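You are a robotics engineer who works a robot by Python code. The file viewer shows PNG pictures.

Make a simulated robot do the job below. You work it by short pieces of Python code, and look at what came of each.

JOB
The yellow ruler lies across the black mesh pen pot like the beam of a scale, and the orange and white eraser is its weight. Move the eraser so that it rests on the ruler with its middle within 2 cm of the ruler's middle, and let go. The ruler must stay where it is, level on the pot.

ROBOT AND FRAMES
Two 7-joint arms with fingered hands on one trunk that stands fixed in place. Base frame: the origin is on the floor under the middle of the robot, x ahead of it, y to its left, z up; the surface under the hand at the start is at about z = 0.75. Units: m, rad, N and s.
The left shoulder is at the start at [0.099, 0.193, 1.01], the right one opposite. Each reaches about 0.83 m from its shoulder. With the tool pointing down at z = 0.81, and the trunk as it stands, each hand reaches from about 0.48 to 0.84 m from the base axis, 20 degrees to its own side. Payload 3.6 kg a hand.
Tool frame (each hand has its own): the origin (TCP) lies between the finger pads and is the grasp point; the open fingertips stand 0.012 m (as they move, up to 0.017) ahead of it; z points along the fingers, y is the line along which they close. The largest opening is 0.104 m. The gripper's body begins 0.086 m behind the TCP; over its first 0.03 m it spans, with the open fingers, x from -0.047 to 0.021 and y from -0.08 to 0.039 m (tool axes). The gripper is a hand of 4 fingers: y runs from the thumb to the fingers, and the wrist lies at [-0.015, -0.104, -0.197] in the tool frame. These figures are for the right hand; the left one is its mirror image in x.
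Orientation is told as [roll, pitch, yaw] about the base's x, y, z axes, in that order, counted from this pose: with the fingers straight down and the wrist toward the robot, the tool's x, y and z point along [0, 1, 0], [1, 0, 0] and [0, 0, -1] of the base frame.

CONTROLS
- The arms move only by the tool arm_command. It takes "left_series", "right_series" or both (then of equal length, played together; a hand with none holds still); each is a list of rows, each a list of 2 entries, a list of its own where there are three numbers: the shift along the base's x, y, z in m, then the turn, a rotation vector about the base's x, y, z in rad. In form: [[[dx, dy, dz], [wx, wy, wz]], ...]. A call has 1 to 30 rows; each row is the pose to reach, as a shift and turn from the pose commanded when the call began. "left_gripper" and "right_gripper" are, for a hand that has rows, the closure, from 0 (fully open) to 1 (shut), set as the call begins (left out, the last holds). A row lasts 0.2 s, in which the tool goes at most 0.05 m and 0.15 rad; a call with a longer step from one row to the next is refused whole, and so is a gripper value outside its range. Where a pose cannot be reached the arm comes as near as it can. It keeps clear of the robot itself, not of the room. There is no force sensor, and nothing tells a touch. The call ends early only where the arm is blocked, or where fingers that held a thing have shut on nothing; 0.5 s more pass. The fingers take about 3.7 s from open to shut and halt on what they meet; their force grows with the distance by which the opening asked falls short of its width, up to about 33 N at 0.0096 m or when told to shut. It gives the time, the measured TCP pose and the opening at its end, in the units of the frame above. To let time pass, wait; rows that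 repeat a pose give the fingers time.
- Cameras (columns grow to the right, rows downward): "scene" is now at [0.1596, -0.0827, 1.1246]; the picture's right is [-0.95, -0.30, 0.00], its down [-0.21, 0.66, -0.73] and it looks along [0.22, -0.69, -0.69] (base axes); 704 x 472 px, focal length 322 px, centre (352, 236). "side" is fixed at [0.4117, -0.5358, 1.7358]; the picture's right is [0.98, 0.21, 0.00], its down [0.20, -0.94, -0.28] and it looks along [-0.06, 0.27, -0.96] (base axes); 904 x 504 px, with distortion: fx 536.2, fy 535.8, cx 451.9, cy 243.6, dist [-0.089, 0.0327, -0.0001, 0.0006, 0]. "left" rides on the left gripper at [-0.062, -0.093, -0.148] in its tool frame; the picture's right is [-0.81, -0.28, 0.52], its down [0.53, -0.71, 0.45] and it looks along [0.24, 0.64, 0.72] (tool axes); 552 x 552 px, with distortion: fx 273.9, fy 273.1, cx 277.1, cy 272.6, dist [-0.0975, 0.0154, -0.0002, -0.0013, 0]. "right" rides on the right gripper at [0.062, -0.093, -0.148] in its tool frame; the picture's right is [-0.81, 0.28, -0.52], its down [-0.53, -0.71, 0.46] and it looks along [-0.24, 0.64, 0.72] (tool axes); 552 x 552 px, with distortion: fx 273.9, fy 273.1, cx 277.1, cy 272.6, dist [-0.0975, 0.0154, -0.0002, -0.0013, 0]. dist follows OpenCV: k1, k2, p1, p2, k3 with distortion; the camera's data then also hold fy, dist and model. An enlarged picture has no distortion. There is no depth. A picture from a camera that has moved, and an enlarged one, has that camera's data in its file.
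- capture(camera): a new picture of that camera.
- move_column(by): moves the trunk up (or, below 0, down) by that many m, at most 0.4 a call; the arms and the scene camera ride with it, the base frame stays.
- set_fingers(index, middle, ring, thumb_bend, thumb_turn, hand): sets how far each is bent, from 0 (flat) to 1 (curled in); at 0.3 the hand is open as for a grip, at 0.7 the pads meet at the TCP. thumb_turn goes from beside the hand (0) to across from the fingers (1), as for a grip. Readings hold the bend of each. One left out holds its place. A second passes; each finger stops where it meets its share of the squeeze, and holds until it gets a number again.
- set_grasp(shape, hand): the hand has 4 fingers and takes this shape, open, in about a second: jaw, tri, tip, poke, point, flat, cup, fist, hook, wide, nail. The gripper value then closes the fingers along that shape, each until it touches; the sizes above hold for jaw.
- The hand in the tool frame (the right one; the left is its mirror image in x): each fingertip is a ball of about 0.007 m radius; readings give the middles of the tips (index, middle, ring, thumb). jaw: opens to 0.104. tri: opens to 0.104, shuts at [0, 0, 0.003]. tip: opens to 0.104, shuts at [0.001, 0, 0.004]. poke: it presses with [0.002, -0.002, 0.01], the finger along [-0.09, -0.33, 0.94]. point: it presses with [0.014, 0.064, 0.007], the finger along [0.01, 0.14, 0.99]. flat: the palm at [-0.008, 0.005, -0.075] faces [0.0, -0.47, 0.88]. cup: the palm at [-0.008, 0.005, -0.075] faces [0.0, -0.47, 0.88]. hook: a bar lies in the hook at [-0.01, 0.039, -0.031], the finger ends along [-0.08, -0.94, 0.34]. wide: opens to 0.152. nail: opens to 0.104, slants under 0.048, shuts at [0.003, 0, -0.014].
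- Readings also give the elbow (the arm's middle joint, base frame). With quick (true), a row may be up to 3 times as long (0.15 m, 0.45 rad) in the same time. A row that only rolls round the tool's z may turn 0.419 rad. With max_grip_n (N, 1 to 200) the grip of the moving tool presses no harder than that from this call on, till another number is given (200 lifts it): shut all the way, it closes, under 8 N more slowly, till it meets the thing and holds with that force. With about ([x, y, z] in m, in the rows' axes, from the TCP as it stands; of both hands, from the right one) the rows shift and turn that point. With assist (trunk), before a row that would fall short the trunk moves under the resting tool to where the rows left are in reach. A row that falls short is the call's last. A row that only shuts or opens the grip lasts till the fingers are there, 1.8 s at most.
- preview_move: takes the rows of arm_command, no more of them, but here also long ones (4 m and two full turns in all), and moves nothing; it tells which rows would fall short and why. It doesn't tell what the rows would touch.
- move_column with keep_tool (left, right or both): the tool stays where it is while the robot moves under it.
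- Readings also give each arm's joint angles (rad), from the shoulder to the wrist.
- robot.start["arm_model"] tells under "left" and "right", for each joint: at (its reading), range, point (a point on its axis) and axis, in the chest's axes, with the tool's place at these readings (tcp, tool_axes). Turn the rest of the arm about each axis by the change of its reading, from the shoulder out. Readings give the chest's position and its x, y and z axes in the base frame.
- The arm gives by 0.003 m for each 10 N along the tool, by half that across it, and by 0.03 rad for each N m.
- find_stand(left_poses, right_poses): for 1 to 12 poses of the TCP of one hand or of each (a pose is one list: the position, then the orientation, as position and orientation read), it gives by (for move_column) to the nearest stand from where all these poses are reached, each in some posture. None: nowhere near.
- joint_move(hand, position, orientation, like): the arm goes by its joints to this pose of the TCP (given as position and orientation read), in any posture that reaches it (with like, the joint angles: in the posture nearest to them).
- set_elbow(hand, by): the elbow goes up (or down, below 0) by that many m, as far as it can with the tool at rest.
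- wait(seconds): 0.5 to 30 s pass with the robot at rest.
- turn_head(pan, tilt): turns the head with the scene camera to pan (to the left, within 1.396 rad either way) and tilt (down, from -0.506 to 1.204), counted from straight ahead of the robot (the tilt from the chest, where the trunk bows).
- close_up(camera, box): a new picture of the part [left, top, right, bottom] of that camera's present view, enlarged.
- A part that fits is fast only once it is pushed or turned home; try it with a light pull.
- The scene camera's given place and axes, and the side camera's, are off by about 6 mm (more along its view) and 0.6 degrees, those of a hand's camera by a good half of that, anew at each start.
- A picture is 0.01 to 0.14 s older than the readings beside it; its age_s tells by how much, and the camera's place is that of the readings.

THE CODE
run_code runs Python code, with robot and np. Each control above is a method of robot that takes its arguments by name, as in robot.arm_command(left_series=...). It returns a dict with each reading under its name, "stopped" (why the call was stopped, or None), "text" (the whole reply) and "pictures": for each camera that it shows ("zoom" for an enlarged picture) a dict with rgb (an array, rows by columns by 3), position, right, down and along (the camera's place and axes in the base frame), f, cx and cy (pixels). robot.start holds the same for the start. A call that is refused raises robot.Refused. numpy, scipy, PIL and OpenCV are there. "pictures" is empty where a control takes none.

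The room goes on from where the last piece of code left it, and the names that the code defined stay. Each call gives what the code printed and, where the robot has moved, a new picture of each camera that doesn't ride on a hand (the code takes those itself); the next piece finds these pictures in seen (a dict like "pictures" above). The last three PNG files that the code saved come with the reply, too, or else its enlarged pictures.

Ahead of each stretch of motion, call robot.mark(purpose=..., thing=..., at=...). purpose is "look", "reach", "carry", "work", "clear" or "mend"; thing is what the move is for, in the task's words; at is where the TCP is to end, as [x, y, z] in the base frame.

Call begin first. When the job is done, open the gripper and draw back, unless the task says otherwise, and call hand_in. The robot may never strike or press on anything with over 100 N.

Request:
begin()

```text
The code runs in /workdir/runs/start0.
t: 0.0
left_position: [0.4794, -0.0102, 1.0172]
left_orientation: [-0.002, 0.0, 0.0]
left_opening: 0.1036
left_shape: jaw
left_bend: [0.3, 0.3, 0.3, 0.3, 0.97]
left_fingertips: [[-0.0058, 0.0589, 0.0032], [0.0117, 0.0591, 0.0035], [0.0283, 0.0603, -0.0001], [0.0001, -0.0591, 0.0021]]
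left_joint angles: [2.426, 0.312, -1.089, 1.925, 1.26, -2.011, 1.44]
left_elbow: [0.3958, 0.2667, 1.085]
right_position: [0.3805, -0.4021, 1.0835]
right_orientation: [0.001, -0.001, -0.001]
right_opening: 0.1036
right_shape: jaw
right_bend: [0.3, 0.3, 0.3, 0.3, 0.97]
right_fingertips: [[0.0073, 0.0575, 0.0032], [-0.0108, 0.0592, 0.0046], [-0.0275, 0.0592, -0.0003], [0.0, -0.0596, 0.0023]]
right_joint angles: [1.328, 2.178, -0.148, 1.915, 2.128, -1.288, 0.208]
right_elbow: [0.0137, -0.4523, 1.166]
trunk travel left (down, up): [-0.238, 0.298]
chest position: [0.0824, 0.0002, 1.0224]
chest axes: [[0.7946, 0.0002, -0.6072], [-0.0002, 1.0, 0.0], [0.6072, 0.0001, 0.7946]]
head pan, tilt: [-1.265, 0.759]
at 0 s; pictures: scene, side
```

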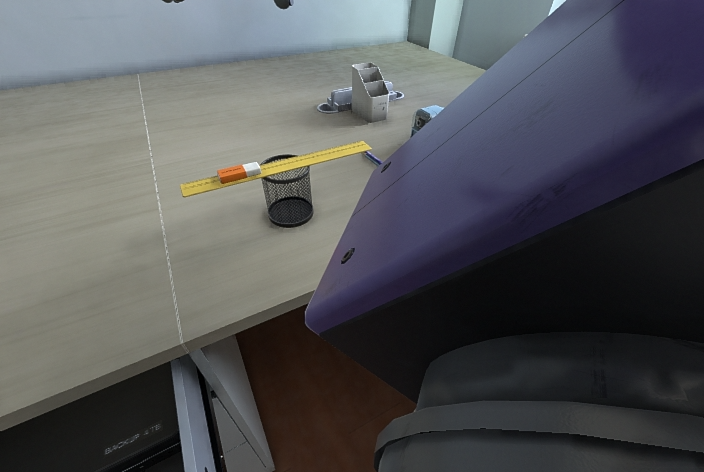

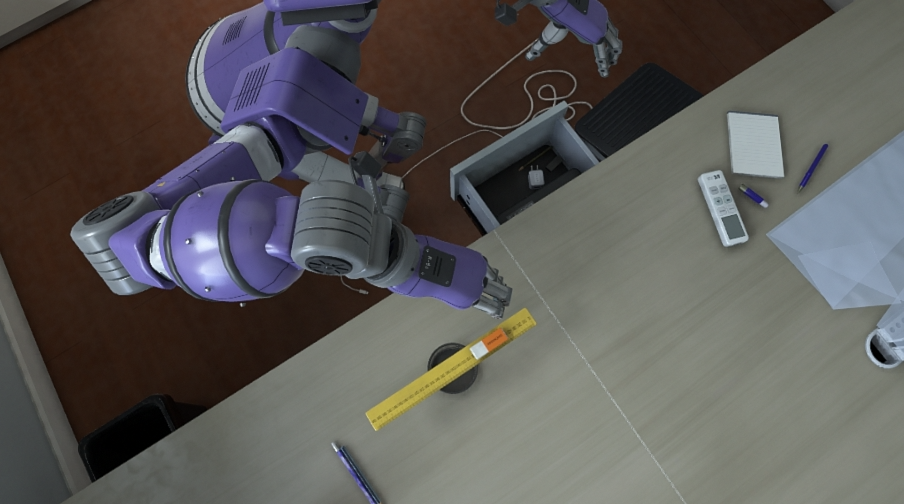

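```python
print(robot.start.keys())
for k,p in robot.start['pictures'].items():
    print(k,{a:b for a,b in p.items() if a!='rgb'})
print(robot.start['arm_model'])
z1=robot.close_up(camera='side',box=[350,290,550,440])
z2=robot.close_up(camera='scene',box=[165,110,385,250])
for z in (z1,z2):
    print(z['text']); print({a:b for a,b in z['pictures']['zoom'].items() if a!='rgb'}, z['pictures']['zoom']['rgb'].shape)
```

```text
dict_keys(['stopped', 'text', 't', 'left_position', 'left_orientation', 'left_opening', 'left_shape', 'left_bend', 'left_fingertips', 'left_joint angles', 'left_elbow', 'right_position', 'right_orientation', 'right_opening', 'right_shape', 'right_bend', 'right_fingertips', 'right_joint angles', 'right_elbow', 'trunk travel left (down, up)', 'chest position', 'chest axes', 'head pan, tilt', 'pictures', 'arm_model'])
scene {'position': array([ 0.1596, -0.0827,  1.1246]), 'right': array([-0.9536, -0.3009,  0.    ]), 'down': array([-0.2071,  0.6563, -0.7255]), 'along': array([ 0.2183, -0.6919, -0.6882]), 'f': 322.4, 'cx': 352.0, 'cy': 236.0, 'age_s': 0.118}
right {'position': array([ 0.2849, -0.3403,  1.2314]), 'right': array([ 0.2756, -0.8103,  0.5172]), 'down': array([-0.712 , -0.5336, -0.4565]), 'along': array([ 0.6459, -0.2424, -0.724 ]), 'f': 273.9, 'cx': 277.1, 'cy': 272.6, 'fy': 273.1, 'dist': array([-0.0975,  0.0154, -0.0002, -0.0013,  0.    ]), 'model': 'radial', 'age_s': 0.117}
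left {'position': array([ 0.3878, -0.0725,  1.1651]), 'right': array([-0.2751, -0.8108, -0.5167]), 'down': array([-0.7139,  0.5322, -0.455 ]), 'along': array([ 0.6439,  0.2437, -0.7252]), 'f': 273.9, 'cx': 277.1, 'cy': 272.6, 'fy': 273.1, 'dist': array([-0.0975,  0.0154, -0.0002, -0.0013,  0.    ]), 'model': 'radial', 'age_s': 0.122}
side {'position': array([ 0.4117, -0.5358,  1.7358]), 'right': array([0.9775, 0.2107, 0.    ]), 'down': array([ 0.2025, -0.9395, -0.2762]), 'along': array([-0.0582,  0.27  , -0.9611]), 'f': 536.2, 'cx': 451.9, 'cy': 243.6, 'fy': 535.8, 'dist': array([-0.089 ,  0.0327, -0.0001,  0.0006,  0.    ]), 'model': 'radial', 'age_s': 0.142}
{'left': {'at': [2.42653, 0.31311, -1.08909, 1.92492, 1.25978, -2.0101, 1.43972], 'range': [[-1.15192, 2.96706], [-0.40143, 2.56563], [-2.56563, 2.56563], [0.03491, 2.51327], [-2.86234, 2.86234], [-2.00713, 2.00713], [-3.00197, 3.00197]], 'point': [[0.02, 0.1246, 0.0], [0.02, 0.1926, 0.0], [0.0784, 0.2214, 0.0672], [0.2096, 0.2641, 0.239], [0.1903, 0.1813, 0.2849], [0.1166, 0.0055, 0.3298], [0.1695, 0.0056, 0.315]], 'axis': [[0.0, -1.0, 0.0], [-0.755, 0.0, 0.6557], [-0.6238, -0.3081, -0.7183], [0.7627, -0.4408, -0.4733], [0.3764, 0.8976, -0.2293], [-0.2673, -0.1317, -0.9546], [-0.9629, -0.001, 0.2698]], 'slides': [False, False, False, False, False, False, False], 'tcp': [0.3193, -0.0093, 0.2364], 'tool_axes': [[-0.0012, 1.0, -0.0007], [0.795, 0.0014, 0.6066], [0.6066, 0.0002, -0.795]]}, 'right': {'at': [1.32854, 2.17887, -0.148, 1.91515, 2.12686, -1.2884, 0.20717], 'range': [[-1.15192, 2.96706], [-0.40143, 2.56563], [-2.56563, 2.56563], [0.03491, 2.51327], [-2.86234, 2.86234], [-2.00713, 2.00713], [-3.00197, 3.00197]], 'point': [[0.02, -0.1246, 0.0], [0.02, -0.1926, 0.0], [-0.0319, -0.2694, 0.0128], [-0.1427, -0.4511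, 0.0699], [-0.1064, -0.4563, 0.1594], [-0.0043, -0.4175, 0.322], [0.0486, -0.4175, 0.3072]], 'axis': [[0.0, -1.0, 0.0], [-0.2399, 0.0, -0.9708], [-0.5547, -0.8207, 0.1371], [-0.7527, 0.5651, 0.3378], [0.5212, 0.1978, 0.8302], [0.0555, -0.9786, 0.1983], [0.9631, 0.0001, -0.269]], 'slides': [False, False, False, False, False, False, False], 'tcp': [0.1984, -0.4025, 0.2287], 'tool_axes': [[-0.0002, 1.0, -0.0001], [0.7945, 0.0002, 0.6073], [0.6073, 0.0, -0.7945]]}}
3.31 times; it has an f, cx and cy of its own
{'position': array([ 0.4117, -0.5358,  1.7358]), 'right': array([0.9775, 0.2107, 0.    ]), 'down': array([ 0.2025, -0.9395, -0.2762]), 'along': array([-0.0582,  0.27  , -0.9611]), 'f': 1773.8, 'cx': 458.5, 'cy': -153.8, 'age_s': 0.142} (506, 904, 3)
3.20 times; it has an f, cx and cy of its own
{'position': array([ 0.1596, -0.0827,  1.1246]), 'right': array([-0.9536, -0.3009,  0.    ]), 'down': array([-0.2071,  0.6563, -0.7255]), 'along': array([ 0.2183, -0.6919, -0.6882]), 'f': 1031.6, 'cx': 598.4, 'cy': 415.2, 'age_s': 0.118} (472, 704, 3)
at 0 s; pictures: 002_zoom.png, 003_zoom.png
```

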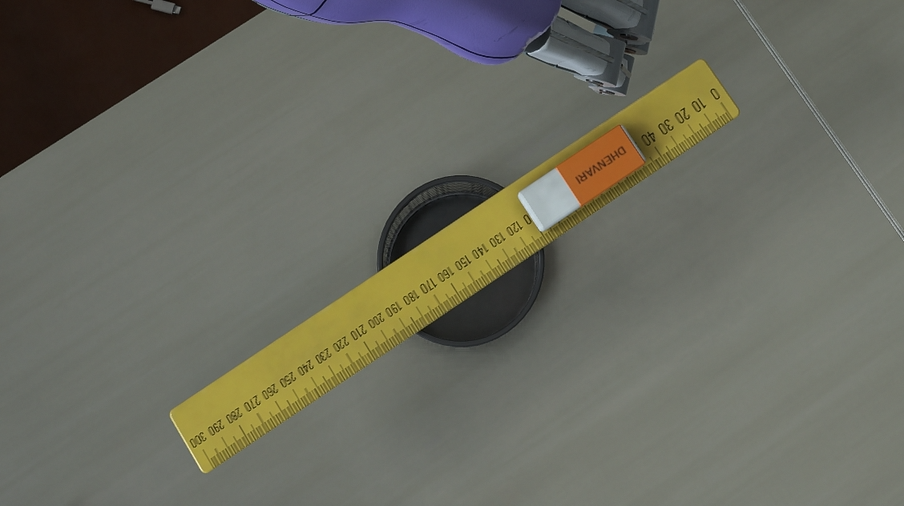

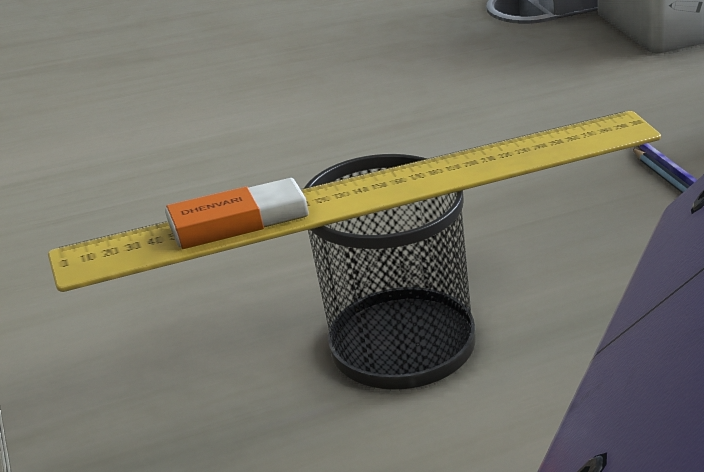

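```python
from PIL import Image
Z1=z1['pictures']['zoom'];Z2=z2['pictures']['zoom']
Z3=robot.close_up(camera='side',box=[440,305,550,375])['pictures']['zoom']
Z4=robot.close_up(camera='scene',box=[175,140,290,215])['pictures']['zoom']
R0=robot.capture(camera='right')['pictures']['right']
for n,z in (('a',Z3),('b',Z4),('c',R0)):
    Image.fromarray(z['rgb']).save(n+'.png'); print({a:b for a,b in z.items() if a!='rgb'},z['rgb'].shape)
```

```text
{'position': array([ 0.4117, -0.5358,  1.7358]), 'right': array([0.9775, 0.2107, 0.    ]), 'down': array([ 0.2025, -0.9395, -0.2762]), 'along': array([-0.0582,  0.27  , -0.9611]), 'f': 3824.4, 'cx': 142.1, 'cy': -439.0, 'age_s': 0.142} (506, 904, 3)
{'position': array([ 0.1596, -0.0827,  1.1246]), 'right': array([-0.9536, -0.3009,  0.    ]), 'down': array([-0.2071,  0.6563, -0.7255]), 'along': array([ 0.2183, -0.6919, -0.6882]), 'f': 1973.4, 'cx': 1083.5, 'cy': 594.1, 'age_s': 0.118} (472, 704, 3)
{'position': array([ 0.2849, -0.3403,  1.2314]), 'right': array([ 0.2756, -0.8103,  0.5172]), 'down': array([-0.712 , -0.5336, -0.4565]), 'along': array([ 0.6459, -0.2424, -0.724 ]), 'f': 273.9, 'cx': 277.1, 'cy': 272.6, 'fy': 273.1, 'dist': array([-0.0975,  0.0154, -0.0002, -0.0013,  0.    ]), 'model': 'radial', 'age_s': 0.117} (552, 552, 3)
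at 0 s; pictures: a.png, b.png, c.png
```

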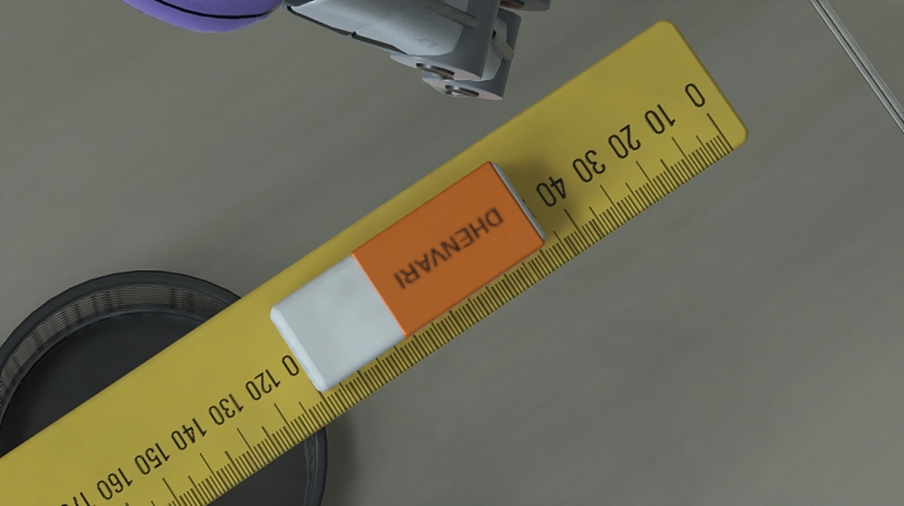

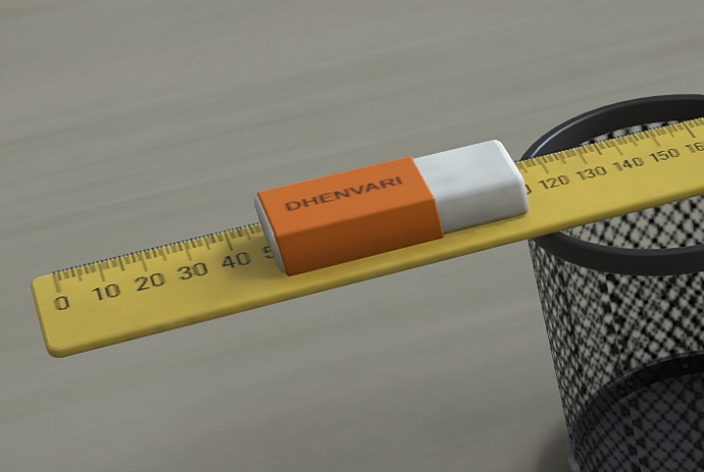

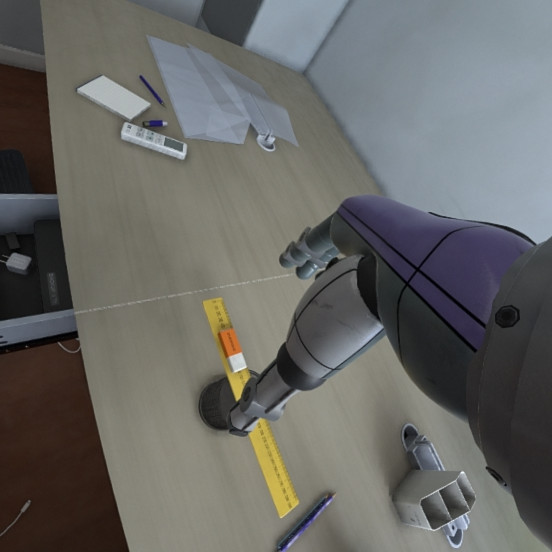

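```python
Z5=robot.close_up(camera='right',box=[180,285,280,385])['pictures']['zoom']
Z6=robot.close_up(camera='right',box=[225,430,325,530])['pictures']['zoom']
Z7=robot.close_up(camera='scene',box=[280,115,395,190])['pictures']['zoom']
for n,z in (('a',Z5),('b',Z6),('c',Z7)):
    Image.fromarray(z['rgb']).save(n+'.png'); print({a:b for a,b in z.items() if a!='rgb'},z['rgb'].shape)
```

```text
{'position': array([ 0.2849, -0.3403,  1.2314]), 'right': array([ 0.2756, -0.8103,  0.5172]), 'down': array([-0.712 , -0.5336, -0.4565]), 'along': array([ 0.6459, -0.2424, -0.724 ]), 'f': 1459.7, 'cx': 533.8, 'cy': -66.3, 'age_s': 0.117} (552, 552, 3)
{'position': array([ 0.2849, -0.3403,  1.2314]), 'right': array([ 0.2756, -0.8103,  0.5172]), 'down': array([-0.712 , -0.5336, -0.4565]), 'along': array([ 0.6459, -0.2424, -0.724 ]), 'f': 1254.0, 'cx': 284.3, 'cy': -747.2, 'age_s': 0.117} (552, 552, 3)
{'position': array([ 0.1596, -0.0827,  1.1246]), 'right': array([-0.9536, -0.3009,  0.    ]), 'down': array([-0.2071,  0.6563, -0.7255]), 'along': array([ 0.2183, -0.6919, -0.6882]), 'f': 1973.4, 'cx': 440.8, 'cy': 747.2, 'age_s': 0.118} (472, 704, 3)
at 0 s; pictures: a.png, b.png, c.png
```

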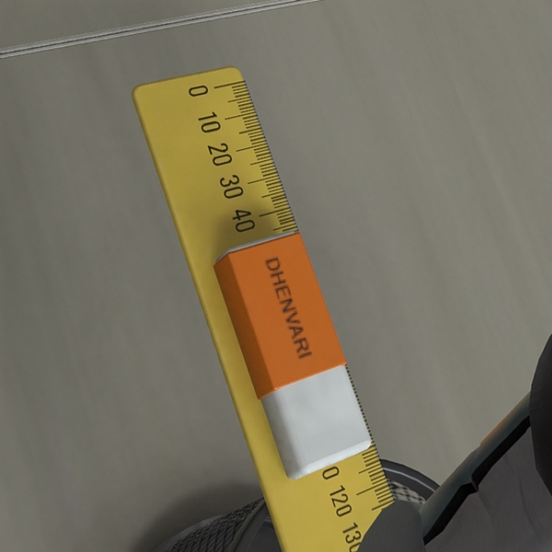

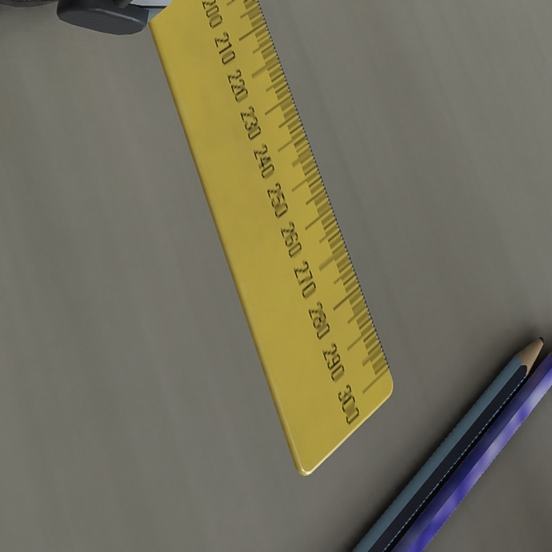

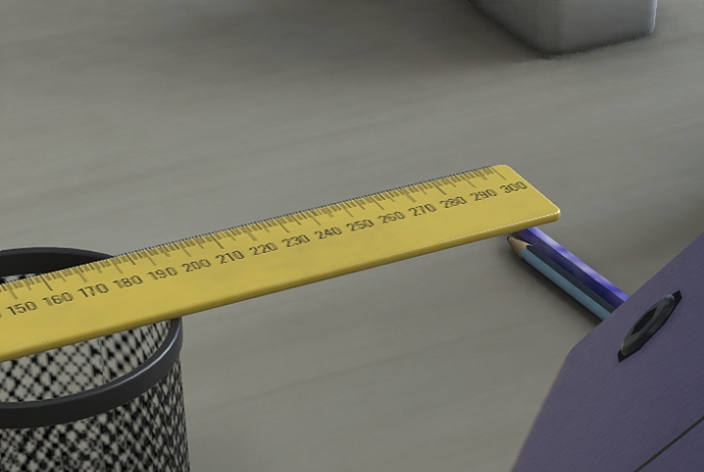

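```python
def ray(c,u,v):
    d=c['along']+c['right']*(u-c['cx'])/c['f']+c['down']*(v-c['cy'])/c.get('fy',c['f'])
    return np.array(c['position']),d/np.linalg.norm(d)
def tri(*obs):
    A=np.zeros((3,3));b=np.zeros(3);rs=[ray(*o) for o in obs]
    for p,d in rs:
        M=np.eye(3)-np.outer(d,d);A+=M;b+=M@p
    x=np.linalg.solve(A,b)
    return x,[np.round(1000*((x-p)-d*((x-p)@d)),1) for p,d in rs]
def onz(c,u,v,z):
    p,d=ray(c,u,v);return p+d*(z-p[2])/d[2]
np.set_printoptions(precision=4,suppress=True)
pts={
'tick0':[(Z3,733,150),(Z4,53,272),(Z5,245,82)],
'tick300':[(Z1,214,469),(Z7,494,166),(Z6,391,371)],
'sl_near_end':[(Z3,491,162),(Z4,276,238),(Z5,229,254)],
'sl_far_end':[(Z3,543,243),(Z4,258,193),(Z5,300,234)],
'sl_near_mid':[(Z3,353,255),(Z4,434,199),(Z5,274,389)],
'sl_far_mid':[(Z3,406,335),(Z4,412,156),(Z5,346,363)],
'c0near':[(Z3,667,16),(Z4,48,356),(Z5,131,87)],
'c0far':[(Z3,751,139),(Z4,30,277),(Z5,240,65)],
'c300near':[(Z1,168,412),(Z7,564,211),(Z6,303,478)],
'c300far':[(Z1,205,475),(Z7,506,163),(Z6,396,385)],
}
P={}
for k,o in pts.items():
    x,r=tri(*o);P[k]=x;print(k,x,r)
    print('    ',tri(o[0],o[1])[0],tri(o[0],o[2])[0],tri(o[1],o[2])[0])
print(np.linalg.norm(P['tick0']-P['tick300']))
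```

```text
tick0 [ 0.5204 -0.3971  0.8458] [array([-1.2, -1.2, -0.3]), array([-3.6, -2.5, -1.9]), array([4.8, 3.8, 2.3])]
     [ 0.5225 -0.3951  0.8479] [ 0.5201 -0.3983  0.8403] [ 0.5197 -0.3977  0.8458]
tick300 [ 0.3052 -0.6125  0.8466] [array([-4. , -2. ,  0.6]), array([-4.1, -2.4,  2.2]), array([ 8.2,  4.3, -2.9])]
     [ 0.3092 -0.6106  0.8442] [ 0.3034 -0.6115  0.8539] [ 0.3037 -0.6162  0.8446]
sl_near_end [ 0.4648 -0.4134  0.8567] [array([-1.8, -1.5, -0.3]), array([-3.6, -2.2, -1.4]), array([5.4, 3.7, 1.8])]
     [ 0.4673 -0.4115  0.8583] [ 0.4641 -0.4146  0.8517] [ 0.4637 -0.414   0.8569]
sl_far_end [ 0.48   -0.4291  0.8574] [array([-1.5, -1.5, -0.3]), array([-3.7, -2.5, -1.4]), array([5.2, 4. , 1.7])]
     [ 0.4824 -0.4269  0.8589] [ 0.479  -0.4304  0.8537] [ 0.4795 -0.43    0.8569]
sl_near_mid [ 0.4377 -0.4406  0.8568] [array([-2.2, -1.4, -0.2]), array([-3.7, -2.1, -1.1]), array([5.8, 3.5, 1.3])]
     [ 0.4406 -0.4388  0.8579] [ 0.4367 -0.4419  0.8524] [ 0.4363 -0.4409  0.8572]
sl_far_mid [ 0.4531 -0.456   0.8576] [array([-2. , -1.7, -0.3]), array([-3.6, -2.3, -0.9]), array([5.6, 3.9, 1.2])]
     [ 0.4557 -0.4539  0.8588] [ 0.4517 -0.4573  0.8551] [ 0.4523 -0.4571  0.8572]
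c0near [ 0.5002 -0.3689  0.8445] [array([-1.1, -0.9, -0.3]), array([-3.6, -2.4, -2. ]), array([4.7, 3.2, 2.3])]
     [ 0.5024 -0.3673  0.8466] [ 0.5003 -0.3697  0.8375] [ 0.4991 -0.369   0.8451]
c0far [ 0.5243 -0.3935  0.8459] [array([-1. , -1. , -0.3]), array([-3.6, -2.5, -2. ]), array([4.6, 3.6, 2.2])]
     [ 0.5262 -0.3916  0.8479] [ 0.524  -0.3947  0.8405] [ 0.5237 -0.394   0.8459]
c300near [ 0.2778 -0.5916  0.8468] [array([-3.6, -1.4,  0.6]), array([-4.3, -2.2,  2.1]), array([ 7.9,  3.6, -2.7])]
     [ 0.2817 -0.5901  0.8445] [ 0.2762 -0.5909  0.8534] [ 0.2762 -0.5937  0.8458]
c300far [ 0.3023 -0.6157  0.8463] [array([-3.4, -1.6,  0.6]), array([-4.3, -2.3,  2.1]), array([ 7.7,  3.9, -2.7])]
     [ 0.3061 -0.614   0.8441] [ 0.3005 -0.6149  0.8528] [ 0.301  -0.6188  0.8446]
0.3045125198286423
at 0 s; pictures: none, as the robot has not moved
```

```python
p0=np.array(robot.start['right_position'])
w=[0,0,-np.pi/4]
rows=[[list(np.array(t)-p0),w] for t in ([0.451,-0.443,0.915],[0.451,-0.443,0.86],[0.451,-0.443,0.88],[0.401,-0.493,0.88],[0.401,-0.493,0.86],[0.401,-0.493,0.98])]
r=robot.preview_move(right_series=rows);print(r['text'])
for c,ps in ((Z3,[(269,311),(323,395),(548,238),(496,160)]),):
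    q=np.array([onz(c,u,v,0.858) for u,v in ps]);print(q,q.mean(0),np.linalg.norm(q-np.roll(q,1,0),axis=1))
```

```text
every row is in reach
right fingertips at the last pose, as now bent (base frame): [[0.445, -0.53, 0.977], [0.434, -0.543, 0.976], [0.422, -0.555, 0.98], [0.358, -0.452, 0.978]]
[[ 0.4238 -0.4556  0.858 ]
 [ 0.4394 -0.4713  0.858 ]
 [ 0.4824 -0.4262  0.858 ]
 [ 0.4676 -0.4114  0.858 ]] [ 0.4533 -0.4411  0.858 ] [0.0623 0.0221 0.0623 0.021 ]
at 0 s; pictures: scene, side
```

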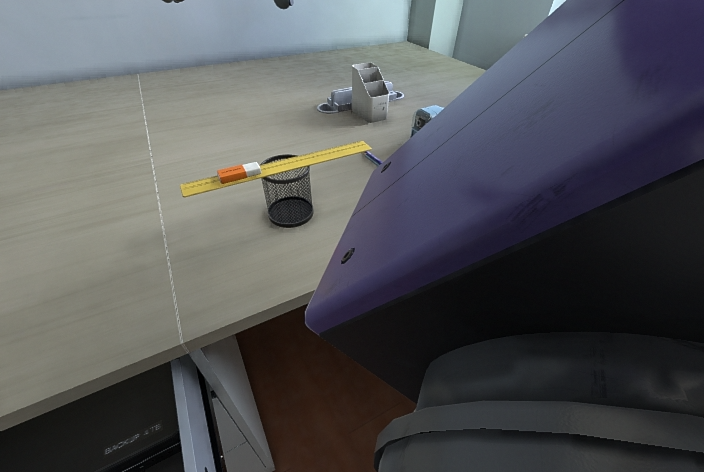

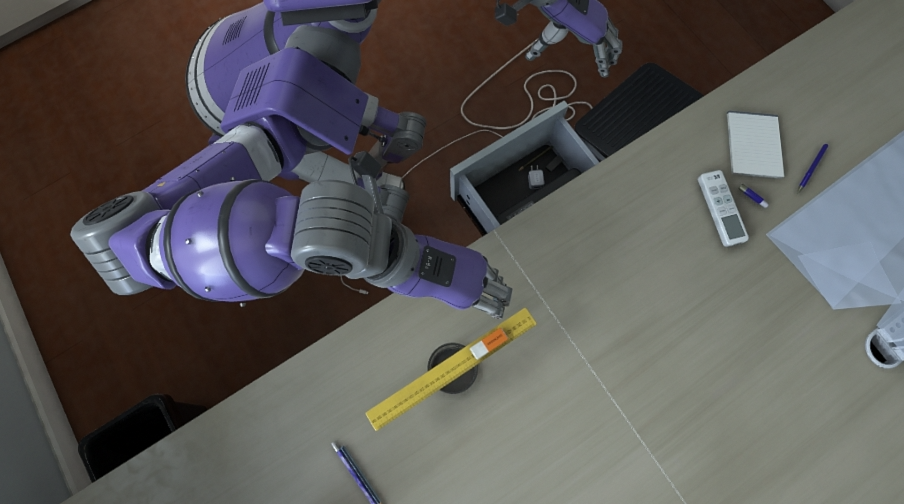

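```python
def smooth(n):
    t=np.arange(1,n+1)/n
    return t*t*(3-2*t)
cmd=p0.copy()
def go(target,n,w=(0,0,0),**kw):
    global cmd
    d=np.array(target)-cmd
    rows=[[[float(a) for a in d*s],[float(a) for a in np.array(w)*s]] for s in smooth(n)]
    r=robot.arm_command(right_series=rows,**kw)
    cmd=np.array(target,float)
    print('stopped',r['stopped'])
    for k in ('t','right_position','right_orientation','right_opening','right_bend','right_fingertips','right_joint angles','chest position'):print(k,r[k])
    return r
robot.mark(purpose='reach',thing='orange and white eraser',at=[0.451,-0.443,0.915])
robot.set_grasp(shape='tri',hand='right')
r1=go([0.451,-0.443,0.915],12,w=(0,0,-np.pi/4),right_gripper=0.6)
R1=robot.capture(camera='right')['pictures']['right']
Image.fromarray(R1['rgb']).save('a.png')
print({a:b for a,b in R1.items() if a!='rgb'})
```

```text
stopped None
t 3.7
right_position [0.4495, -0.4439, 0.9169]
right_orientation [0.002, 0.003, -0.782]
right_opening 0.0412
right_bend [0.54, 0.54, 0.95, 0.54, 1.0]
right_fingertips [[0.0086, 0.0283, 0.0035], [-0.0088, 0.0277, 0.0028], [-0.0258, -0.0071, -0.0548], [-0.0008, -0.0288, 0.0028]]
right_joint angles [0.799, 2.29, -0.269, 2.131, 1.473, -0.942, 1.421]
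chest position [0.0824, 0.0002, 1.0224]
{'position': array([ 0.4273, -0.3335,  1.0647]), 'right': array([-0.3769, -0.7694,  0.5157]), 'down': array([-0.881 ,  0.1258, -0.4561]), 'along': array([ 0.286 , -0.6262, -0.7252]), 'f': 273.9, 'cx': 277.1, 'cy': 272.6, 'fy': 273.1, 'dist': array([-0.0975,  0.0154, -0.0002, -0.0013,  0.    ]), 'model': 'radial', 'age_s': 0.127}
at 4 s; pictures: scene, side, a.png
```

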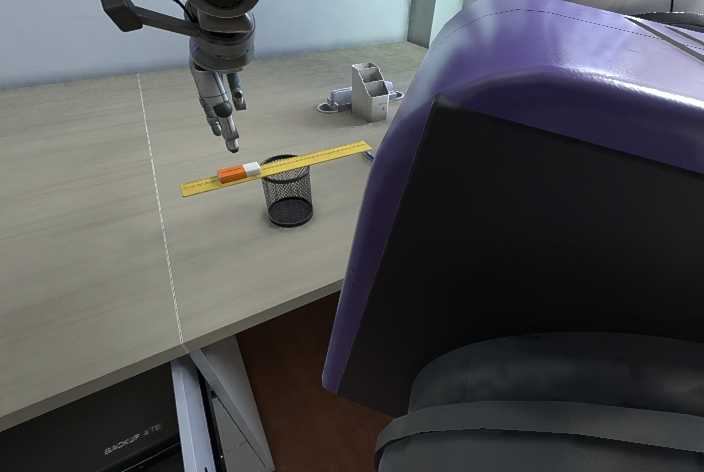

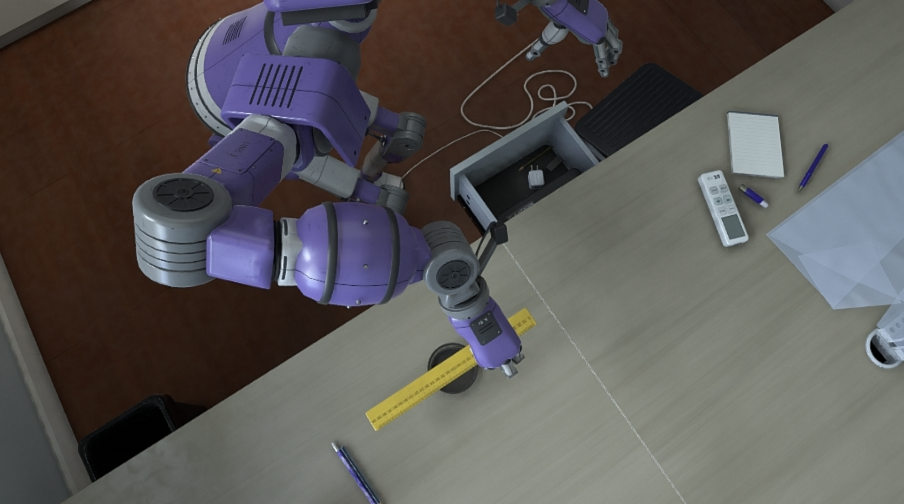

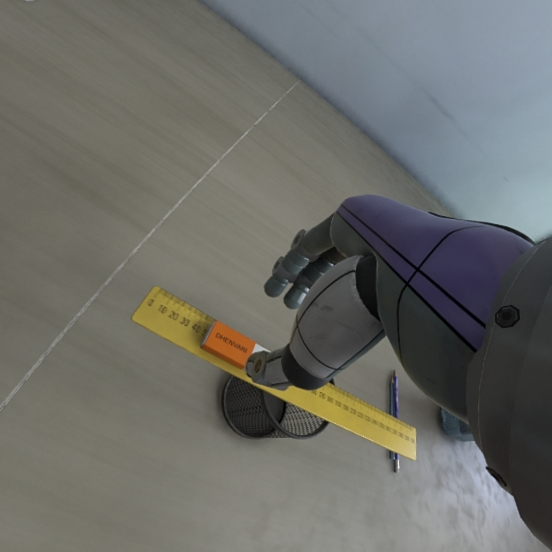

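```python
Y1=robot.close_up(camera='right',box=[125,265,265,405])['pictures']['zoom']
Y2=robot.close_up(camera='right',box=[195,262,325,392])['pictures']['zoom']
Y3=robot.close_up(camera='right',box=[330,375,430,475])['pictures']['zoom']
Y4=robot.close_up(camera='scene',box=[160,100,310,200])['pictures']['zoom']
def save(n,z,s=2):
    im=Image.fromarray(z['rgb']);im.resize((im.width*s,im.height*s),Image.BICUBIC).save(n+'.png')
save('a',Y1);save('b',Y2);save('c',Y4)
```

```text
at 4 s; pictures: a.png, b.png, c.png
```

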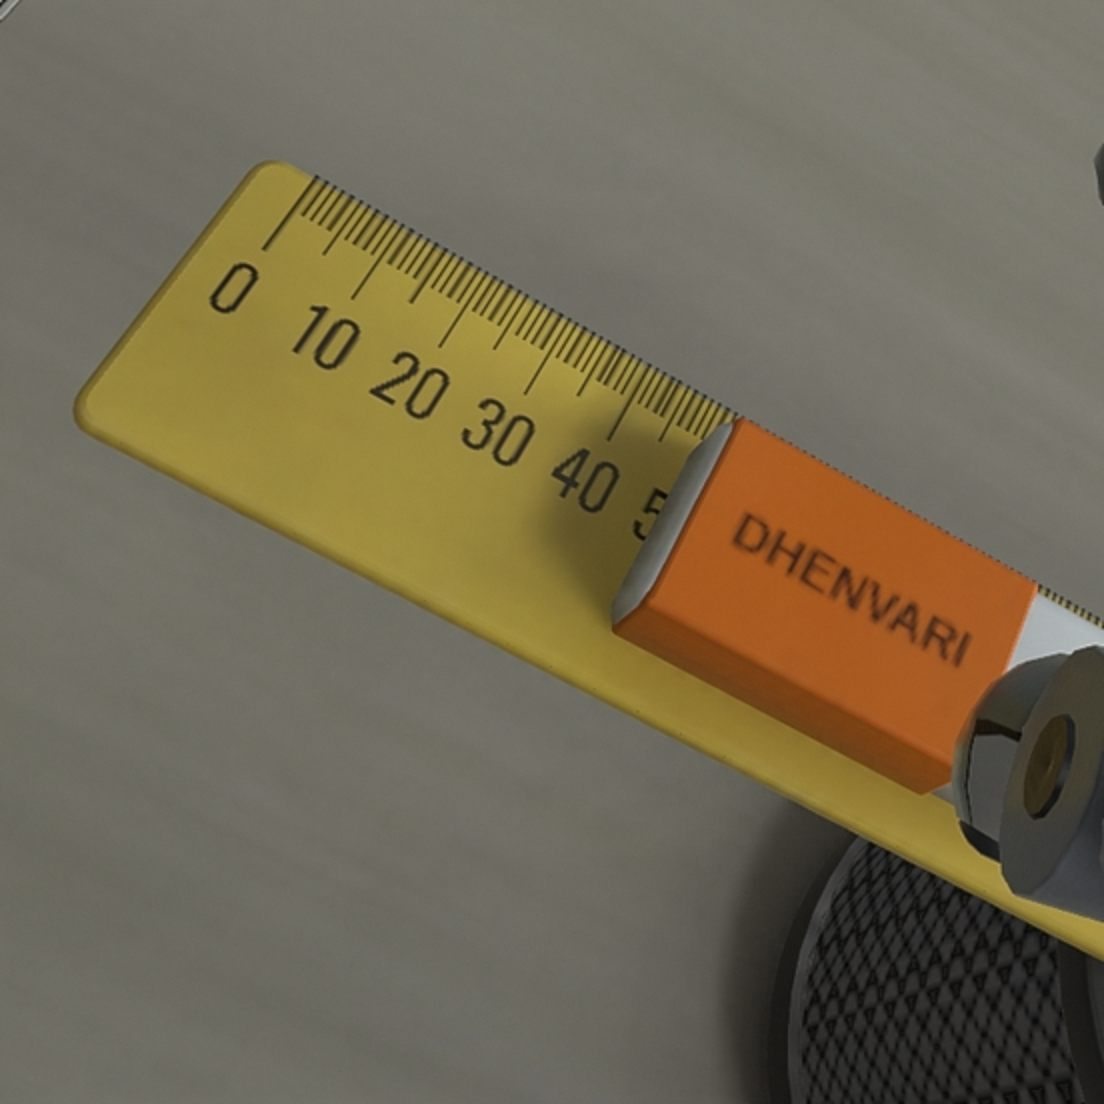

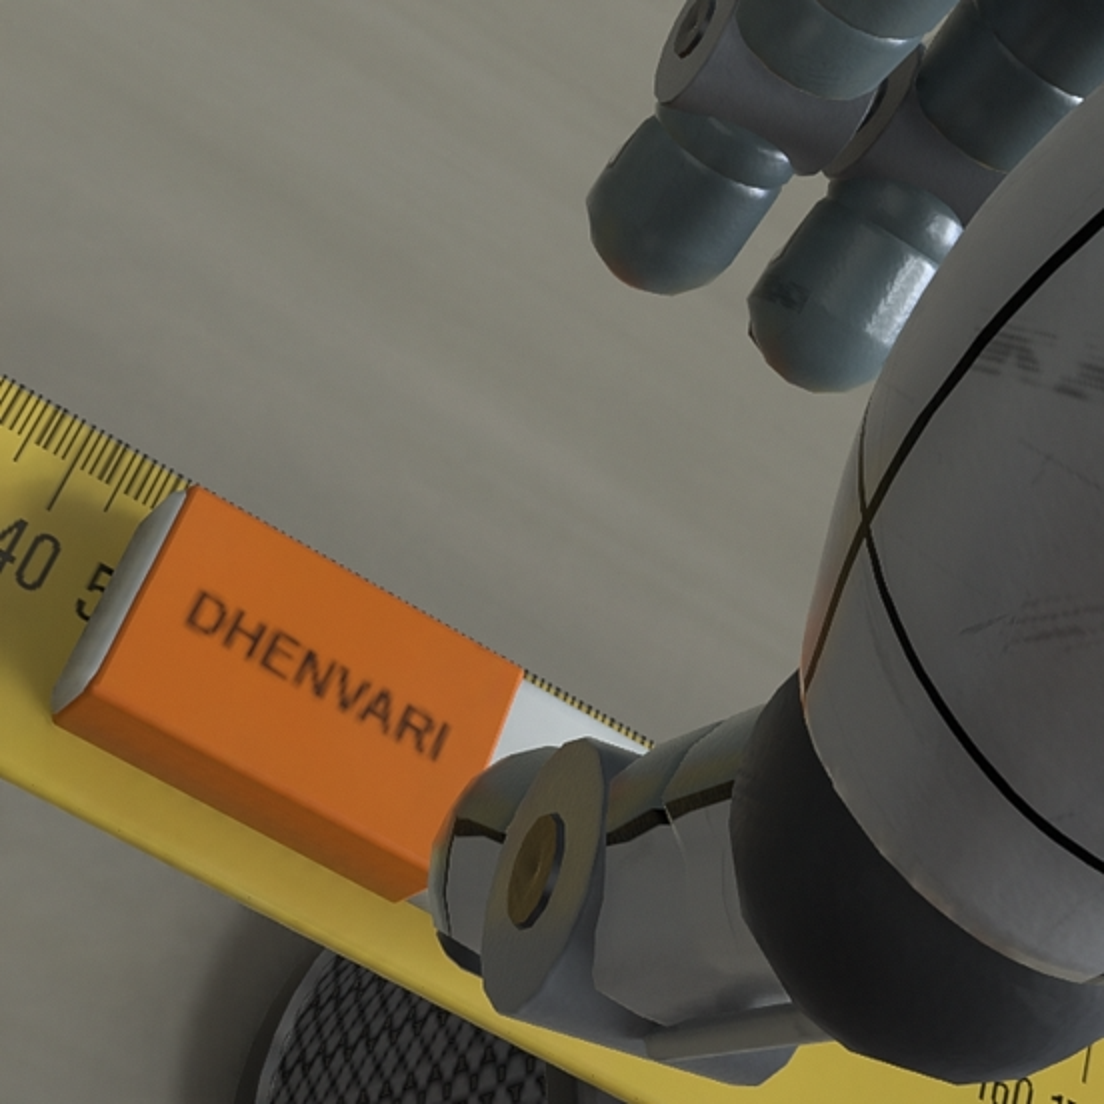

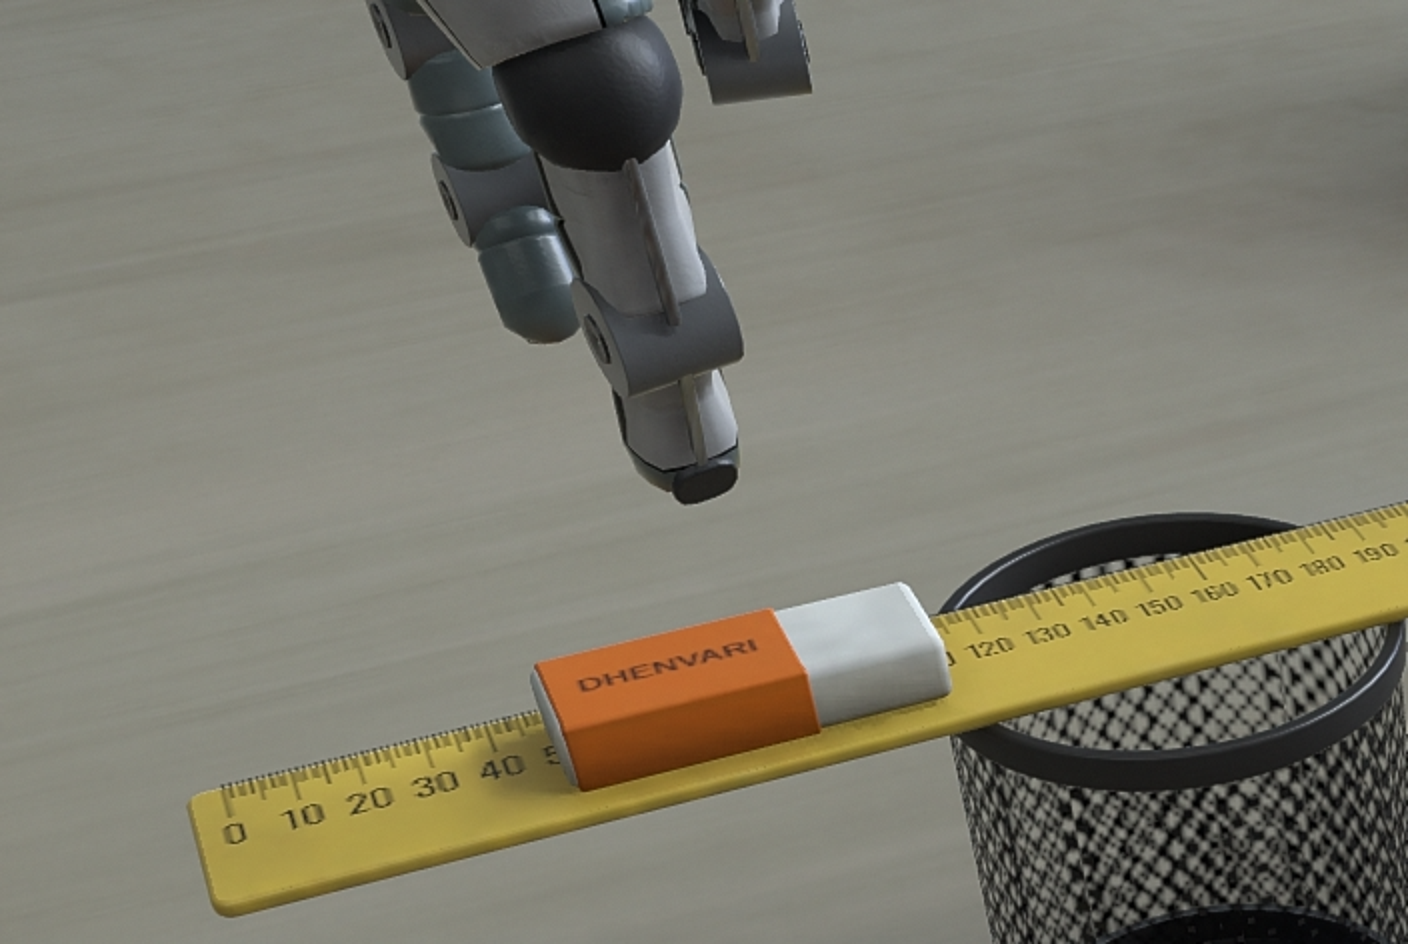

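```python
Y5=robot.close_up(camera='side',box=[450,305,560,390])['pictures']['zoom']
save('d',Y3);save('e',Y5,1)
```

```text
at 4 s; pictures: d.png, e.png
```

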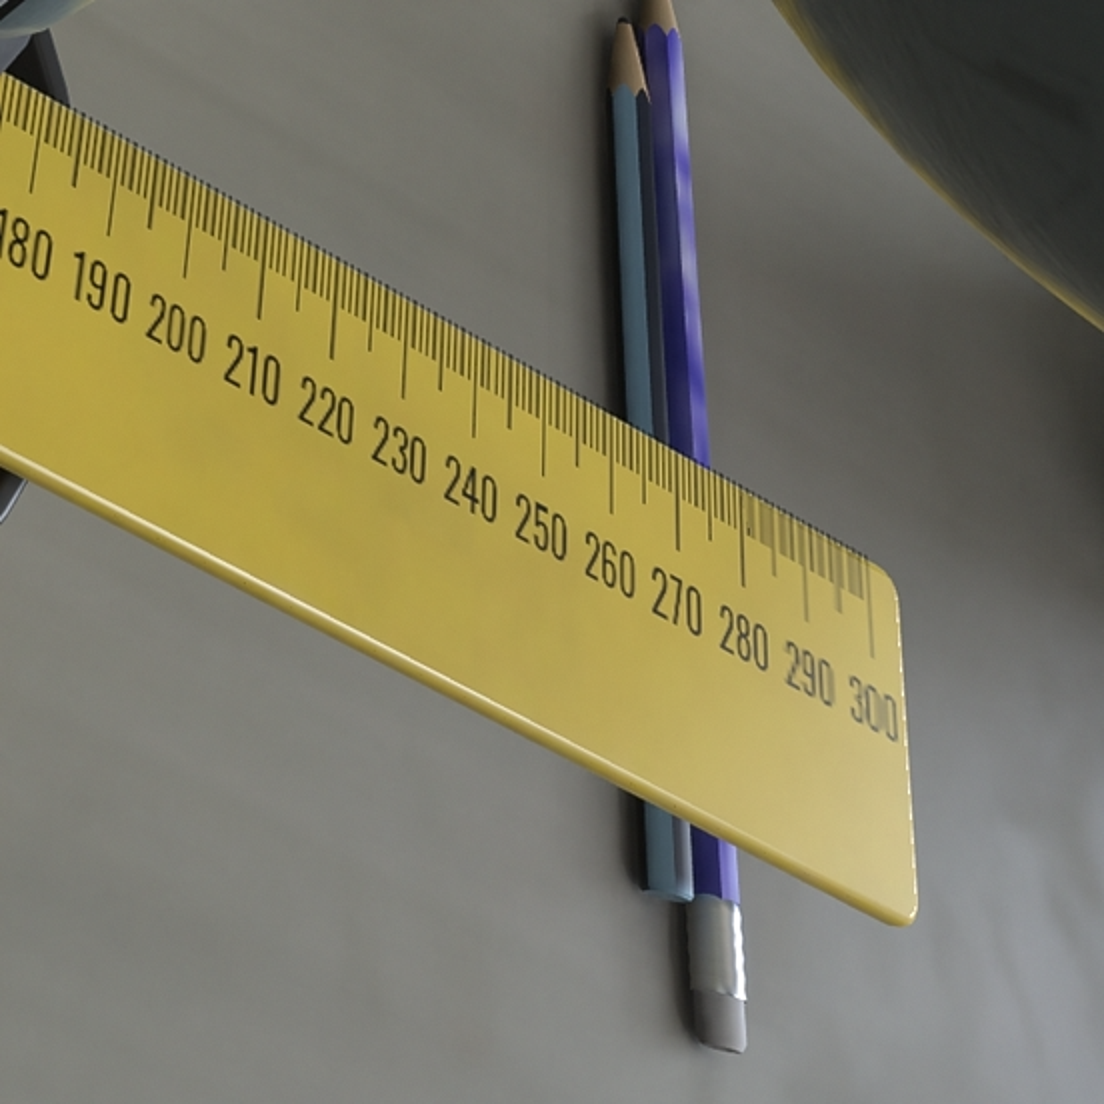

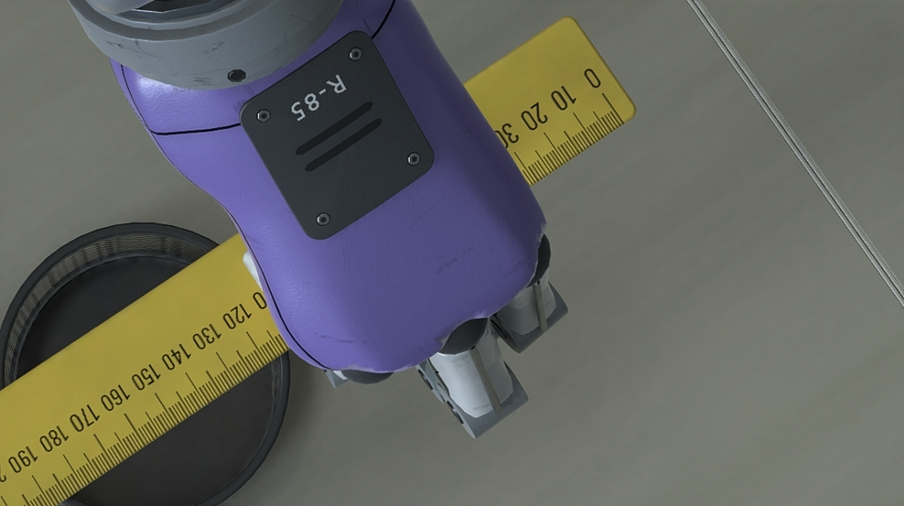

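```python
from scipy.optimize import least_squares
from scipy.spatial.transform import Rotation as Rot
B=np.array([[0,1,0],[1,0,0],[0,0,-1.]]).T
def toolR(r): return Rot.from_euler('xyz',r['right_orientation']).as_matrix()@B
def tips(r): return np.array(r['right_position'])+np.array(r['right_fingertips'])@toolR(r).T
for c,n,g in ((Z1,'side',0),(Z3,'side',0),(Y5,'side',0),(Z2,'scene',0),(Z4,'scene',0),(Z7,'scene',0),(Y4,'scene',0),(Z5,'right',1),(Z6,'right',1),(Y1,'right',2),(Y2,'right',2),(Y3,'right',2)):
    c['name']=n;c['g']=g
obs={k:list(v) for k,v in pts.items() if not k.startswith('c')}
obs['tick0']+=[(Y1,317/2,177/2)]
obs['tick300']+=[(Y3,866/2,560/2)]
obs['tick0in']=[(Z3,708.5,113.5),(Y4,230/2,816/2),(Z5,216,87),(Y1,264/2,250/2)]
obs['tick300in']=[(Z7,505,179),(Z6,365,393),(Y3,873/2,658/2)]
obs['sl_near_end']+=[(Y1,646/2,603/2),(Y2,86/2,692/2),(Y4,567/2,730/2)]
obs['sl_far_end']+=[(Y1,741/2,419/2),(Y2,194/2,487/2),(Y4,537/2,663/2)]
obs['sl_far_mid']+=[(Y1,1036/2,585/2),(Y2,522/2,671/2),(Y4,773/2,608/2)]
obs['sl_bot_end']=[(Y1,614/2,630/2),(Y2,54/2,720/2),(Y4,582/2,791/2),(Z5,214,265)]
obs['sl_bot_mid']=[(Y1,922/2,794/2),(Y2,396/2,902/2),(Y4,820/2,731/2),(Z5,259,399)]
obs['i1']=[(Y2,665/2,215/2),(Y4,543/2,300/2)]
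obs['m1']=[(Y2,830/2,312/2)]
obs['t1']=[(Y2,522/2,865/2),(Y4,688/2,455/2)]
T=tips(r1)
known={'i1':(T[0],0.001),'m1':(T[1],0.001),'t1':(T[3],0.0015)}
def proj(c,X,off=None,goff=None):
    R=np.array([c['right'],c['down'],c['along']]);q=R@(X-c['position'])
    if off is not None:q=Rot.from_rotvec(off[3:]).apply(q-off[:3])
    if goff is not None:q=Rot.from_rotvec(goff[3:]).apply(q-goff[:3])
    return np.array([c['cx']+c['f']*q[0]/q[2],c['cy']+c['f']*q[1]/q[2]])
def BA(ng,Ls=0.01):
    names=list(obs);cams=['side','scene','right']
    x0=np.concatenate([np.zeros(18+6*ng)]+[known[k][0] if k in known else tri(*obs[k])[0] for k in names])
    def un(x):
        return dict(zip(cams,x[:18].reshape(3,6))),x[18:18+6*ng].reshape(ng,6),dict(zip(names,x[18+6*ng:].reshape(-1,3)))
    def res(x):
        O,G,X=un(x);e=[]
        for k in names:
            for c,u,v in obs[k]:e+=list((proj(c,X[k],O[c['name']],G[c['g']-1] if c['g'] else None)-[u,v])/1.2)
        for n in cams:
            s=0.6 if n=='right' else 1
            e+=list(O[n]/(s*np.array([.004,.004,.007,.007,.007,.007])))
        for g in G:e+=list(g/np.array([.0005]*3+[.0015]*3))
        for k,(p,s) in known.items():e+=list((X[k]-p)/s)
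        e.append((X['tick0'][2]-X['tick300'][2])/0.0005)
        e.append((X['sl_near_end'][2]-X['sl_far_end'][2])/0.0005)
        e.append((np.linalg.norm(X['tick0']-X['tick300'])-0.3)/Ls)
        return np.array(e)
    s=least_squares(res,x0,x_scale=0.001);O,G,X=un(s.x)
    sd=un(np.sqrt(np.diag(np.linalg.inv(s.jac.T@s.jac))))[2]
    print('cost',2*s.cost,len(s.fun)-len(x0));print(O,G)
    for k in names:print(k,X[k],sd[k]*1000,(X[k]-known[k][0])*1000 if k in known else '')
    print('len',np.linalg.norm(X['tick0']-X['tick300']))
    return O,G,X
O,G,X=BA(2);O,G,X=BA(2,0.0005)
```

```text
cost 39.43561899838018 71
{'side': array([-0.0019, -0.0007, -0.0048,  0.0006,  0.0063, -0.0034]), 'scene': array([ 0.001 , -0.0018,  0.0011, -0.0103, -0.0148,  0.0042]), 'right': array([ 0.0028,  0.0007,  0.0029, -0.0058,  0.0039, -0.002 ])} [[-0.0001 -0.0001  0.0001 -0.0008  0.0002 -0.0005]
 [ 0.0002  0.0002 -0.0001  0.0001  0.0003  0.0003]]
tick0 [ 0.5139 -0.3994  0.8529] [0.7922 0.7937 0.984 ] 
tick300 [ 0.3014 -0.6133  0.8529] [0.9431 1.1147 1.0095] 
sl_near_end [ 0.4587 -0.4152  0.8641] [0.6464 0.7356 0.9192] 
sl_far_end [ 0.4742 -0.4309  0.8644] [0.661  0.7312 0.9282] 
sl_near_mid [ 0.4324 -0.4422  0.8638] [0.6469 0.7393 0.9485] 
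sl_far_mid [ 0.4476 -0.4575  0.8646] [0.6247 0.725  0.9258] 
tick0in [ 0.5068 -0.3924  0.8533] [0.7874 0.8    1.0397] 
tick300in [ 0.2951 -0.6051  0.854 ] [0.9421 1.1379 1.0627] 
sl_bot_end [ 0.4587 -0.4153  0.8535] [0.6662 0.7635 1.0372] 
sl_bot_mid [ 0.4321 -0.442   0.8535] [0.6348 0.7547 1.0079] 
i1 [ 0.4755 -0.4576  0.9137] [0.6225 0.6895 0.7675] [-0.1275  0.156   0.327 ]
m1 [ 0.4632 -0.4701  0.9144] [0.616  0.8009 0.845 ] [ 0.2537 -0.4086  0.4253]
t1 [ 0.4294 -0.4235  0.9119] [0.6184 0.7509 0.8542] [ 0.9123  0.6962 -2.2678]
len 0.30145031826281876
cost 40.66494024017232 71
{'side': array([-0.0017, -0.0004, -0.0018,  0.0009,  0.0064, -0.0032]), 'scene': array([ 0.0003, -0.0022,  0.0029, -0.011 , -0.0149,  0.0039]), 'right': array([ 0.0028,  0.0009,  0.0038, -0.006 ,  0.0036, -0.0018])} [[-0.0001 -0.      0.0003 -0.0009  0.0004 -0.0005]
 [ 0.0002  0.0001 -0.0002  0.0001  0.0001  0.0003]]
tick0 [ 0.5135 -0.3996  0.8533] [0.709  0.7704 0.8959] 
tick300 [ 0.302  -0.6126  0.8533] [0.8145 0.9545 0.9245] 
sl_near_end [ 0.4586 -0.4153  0.8645] [0.6358 0.7245 0.8581] 
sl_far_end [ 0.474  -0.4309  0.8647] [0.637  0.7277 0.8651] 
sl_near_mid [ 0.4323 -0.4422  0.8642] [0.6458 0.7378 0.8899] 
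sl_far_mid [ 0.4475 -0.4575  0.865 ] [0.6206 0.7235 0.8662] 
tick0in [ 0.5064 -0.3926  0.8537] [0.7225 0.772  0.9611] 
tick300in [ 0.2957 -0.6046  0.8543] [0.8146 1.0418 1.0093] 
sl_bot_end [ 0.4586 -0.4155  0.8539] [0.6562 0.7514 0.9679] 
sl_bot_mid [ 0.4321 -0.4421  0.8539] [0.6341 0.7526 0.9453] 
i1 [ 0.4753 -0.4575  0.9138] [0.6035 0.6886 0.7613] [-0.2953  0.1886  0.432 ]
m1 [ 0.4631 -0.4701  0.9144] [0.6104 0.801  0.8446] [ 0.1643 -0.4156  0.4098]
t1 [ 0.4294 -0.4236  0.912 ] [0.6176 0.7453 0.8471] [ 0.9351  0.5989 -2.1561]
len 0.30021263398106435
at 4 s; pictures: none, as the robot has not moved
```

```python
robot.mark(purpose='reach',thing='orange and white eraser',at=[0.4456,-0.4441,0.8705])
d=np.array([0.4456,-0.4441,0.8705])-np.array(r1['right_position'])
r2=go(cmd+d,7,right_gripper=0.67)
W1=robot.close_up(camera='right',box=[205,255,335,385])['pictures']['zoom']
W2=robot.close_up(camera='scene',box=[175,135,290,212])['pictures']['zoom']
W3=robot.close_up(camera='right',box=[130,235,280,385])['pictures']['zoom']
save('a',W1);save('b',W2);save('c',W3)
```

```text
stopped None
t 5.4
right_position [0.4466, -0.4445, 0.8687]
right_orientation [0.002, 0.002, -0.78]
right_opening 0.0349
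right_bend [0.57, 0.57, 0.95, 0.56, 1.0]
right_fingertips [[0.0079, 0.0236, 0.0045], [-0.0095, 0.0241, 0.0029], [-0.0258, -0.0071, -0.0548], [0.0003, -0.024, 0.0029]]
right_joint angles [0.728, 2.239, -0.323, 2.182, 1.29, -0.894, 1.573]
chest position [0.0824, 0.0002, 1.0225]
at 5 s; pictures: scene, side, a.png, b.png, c.png
```

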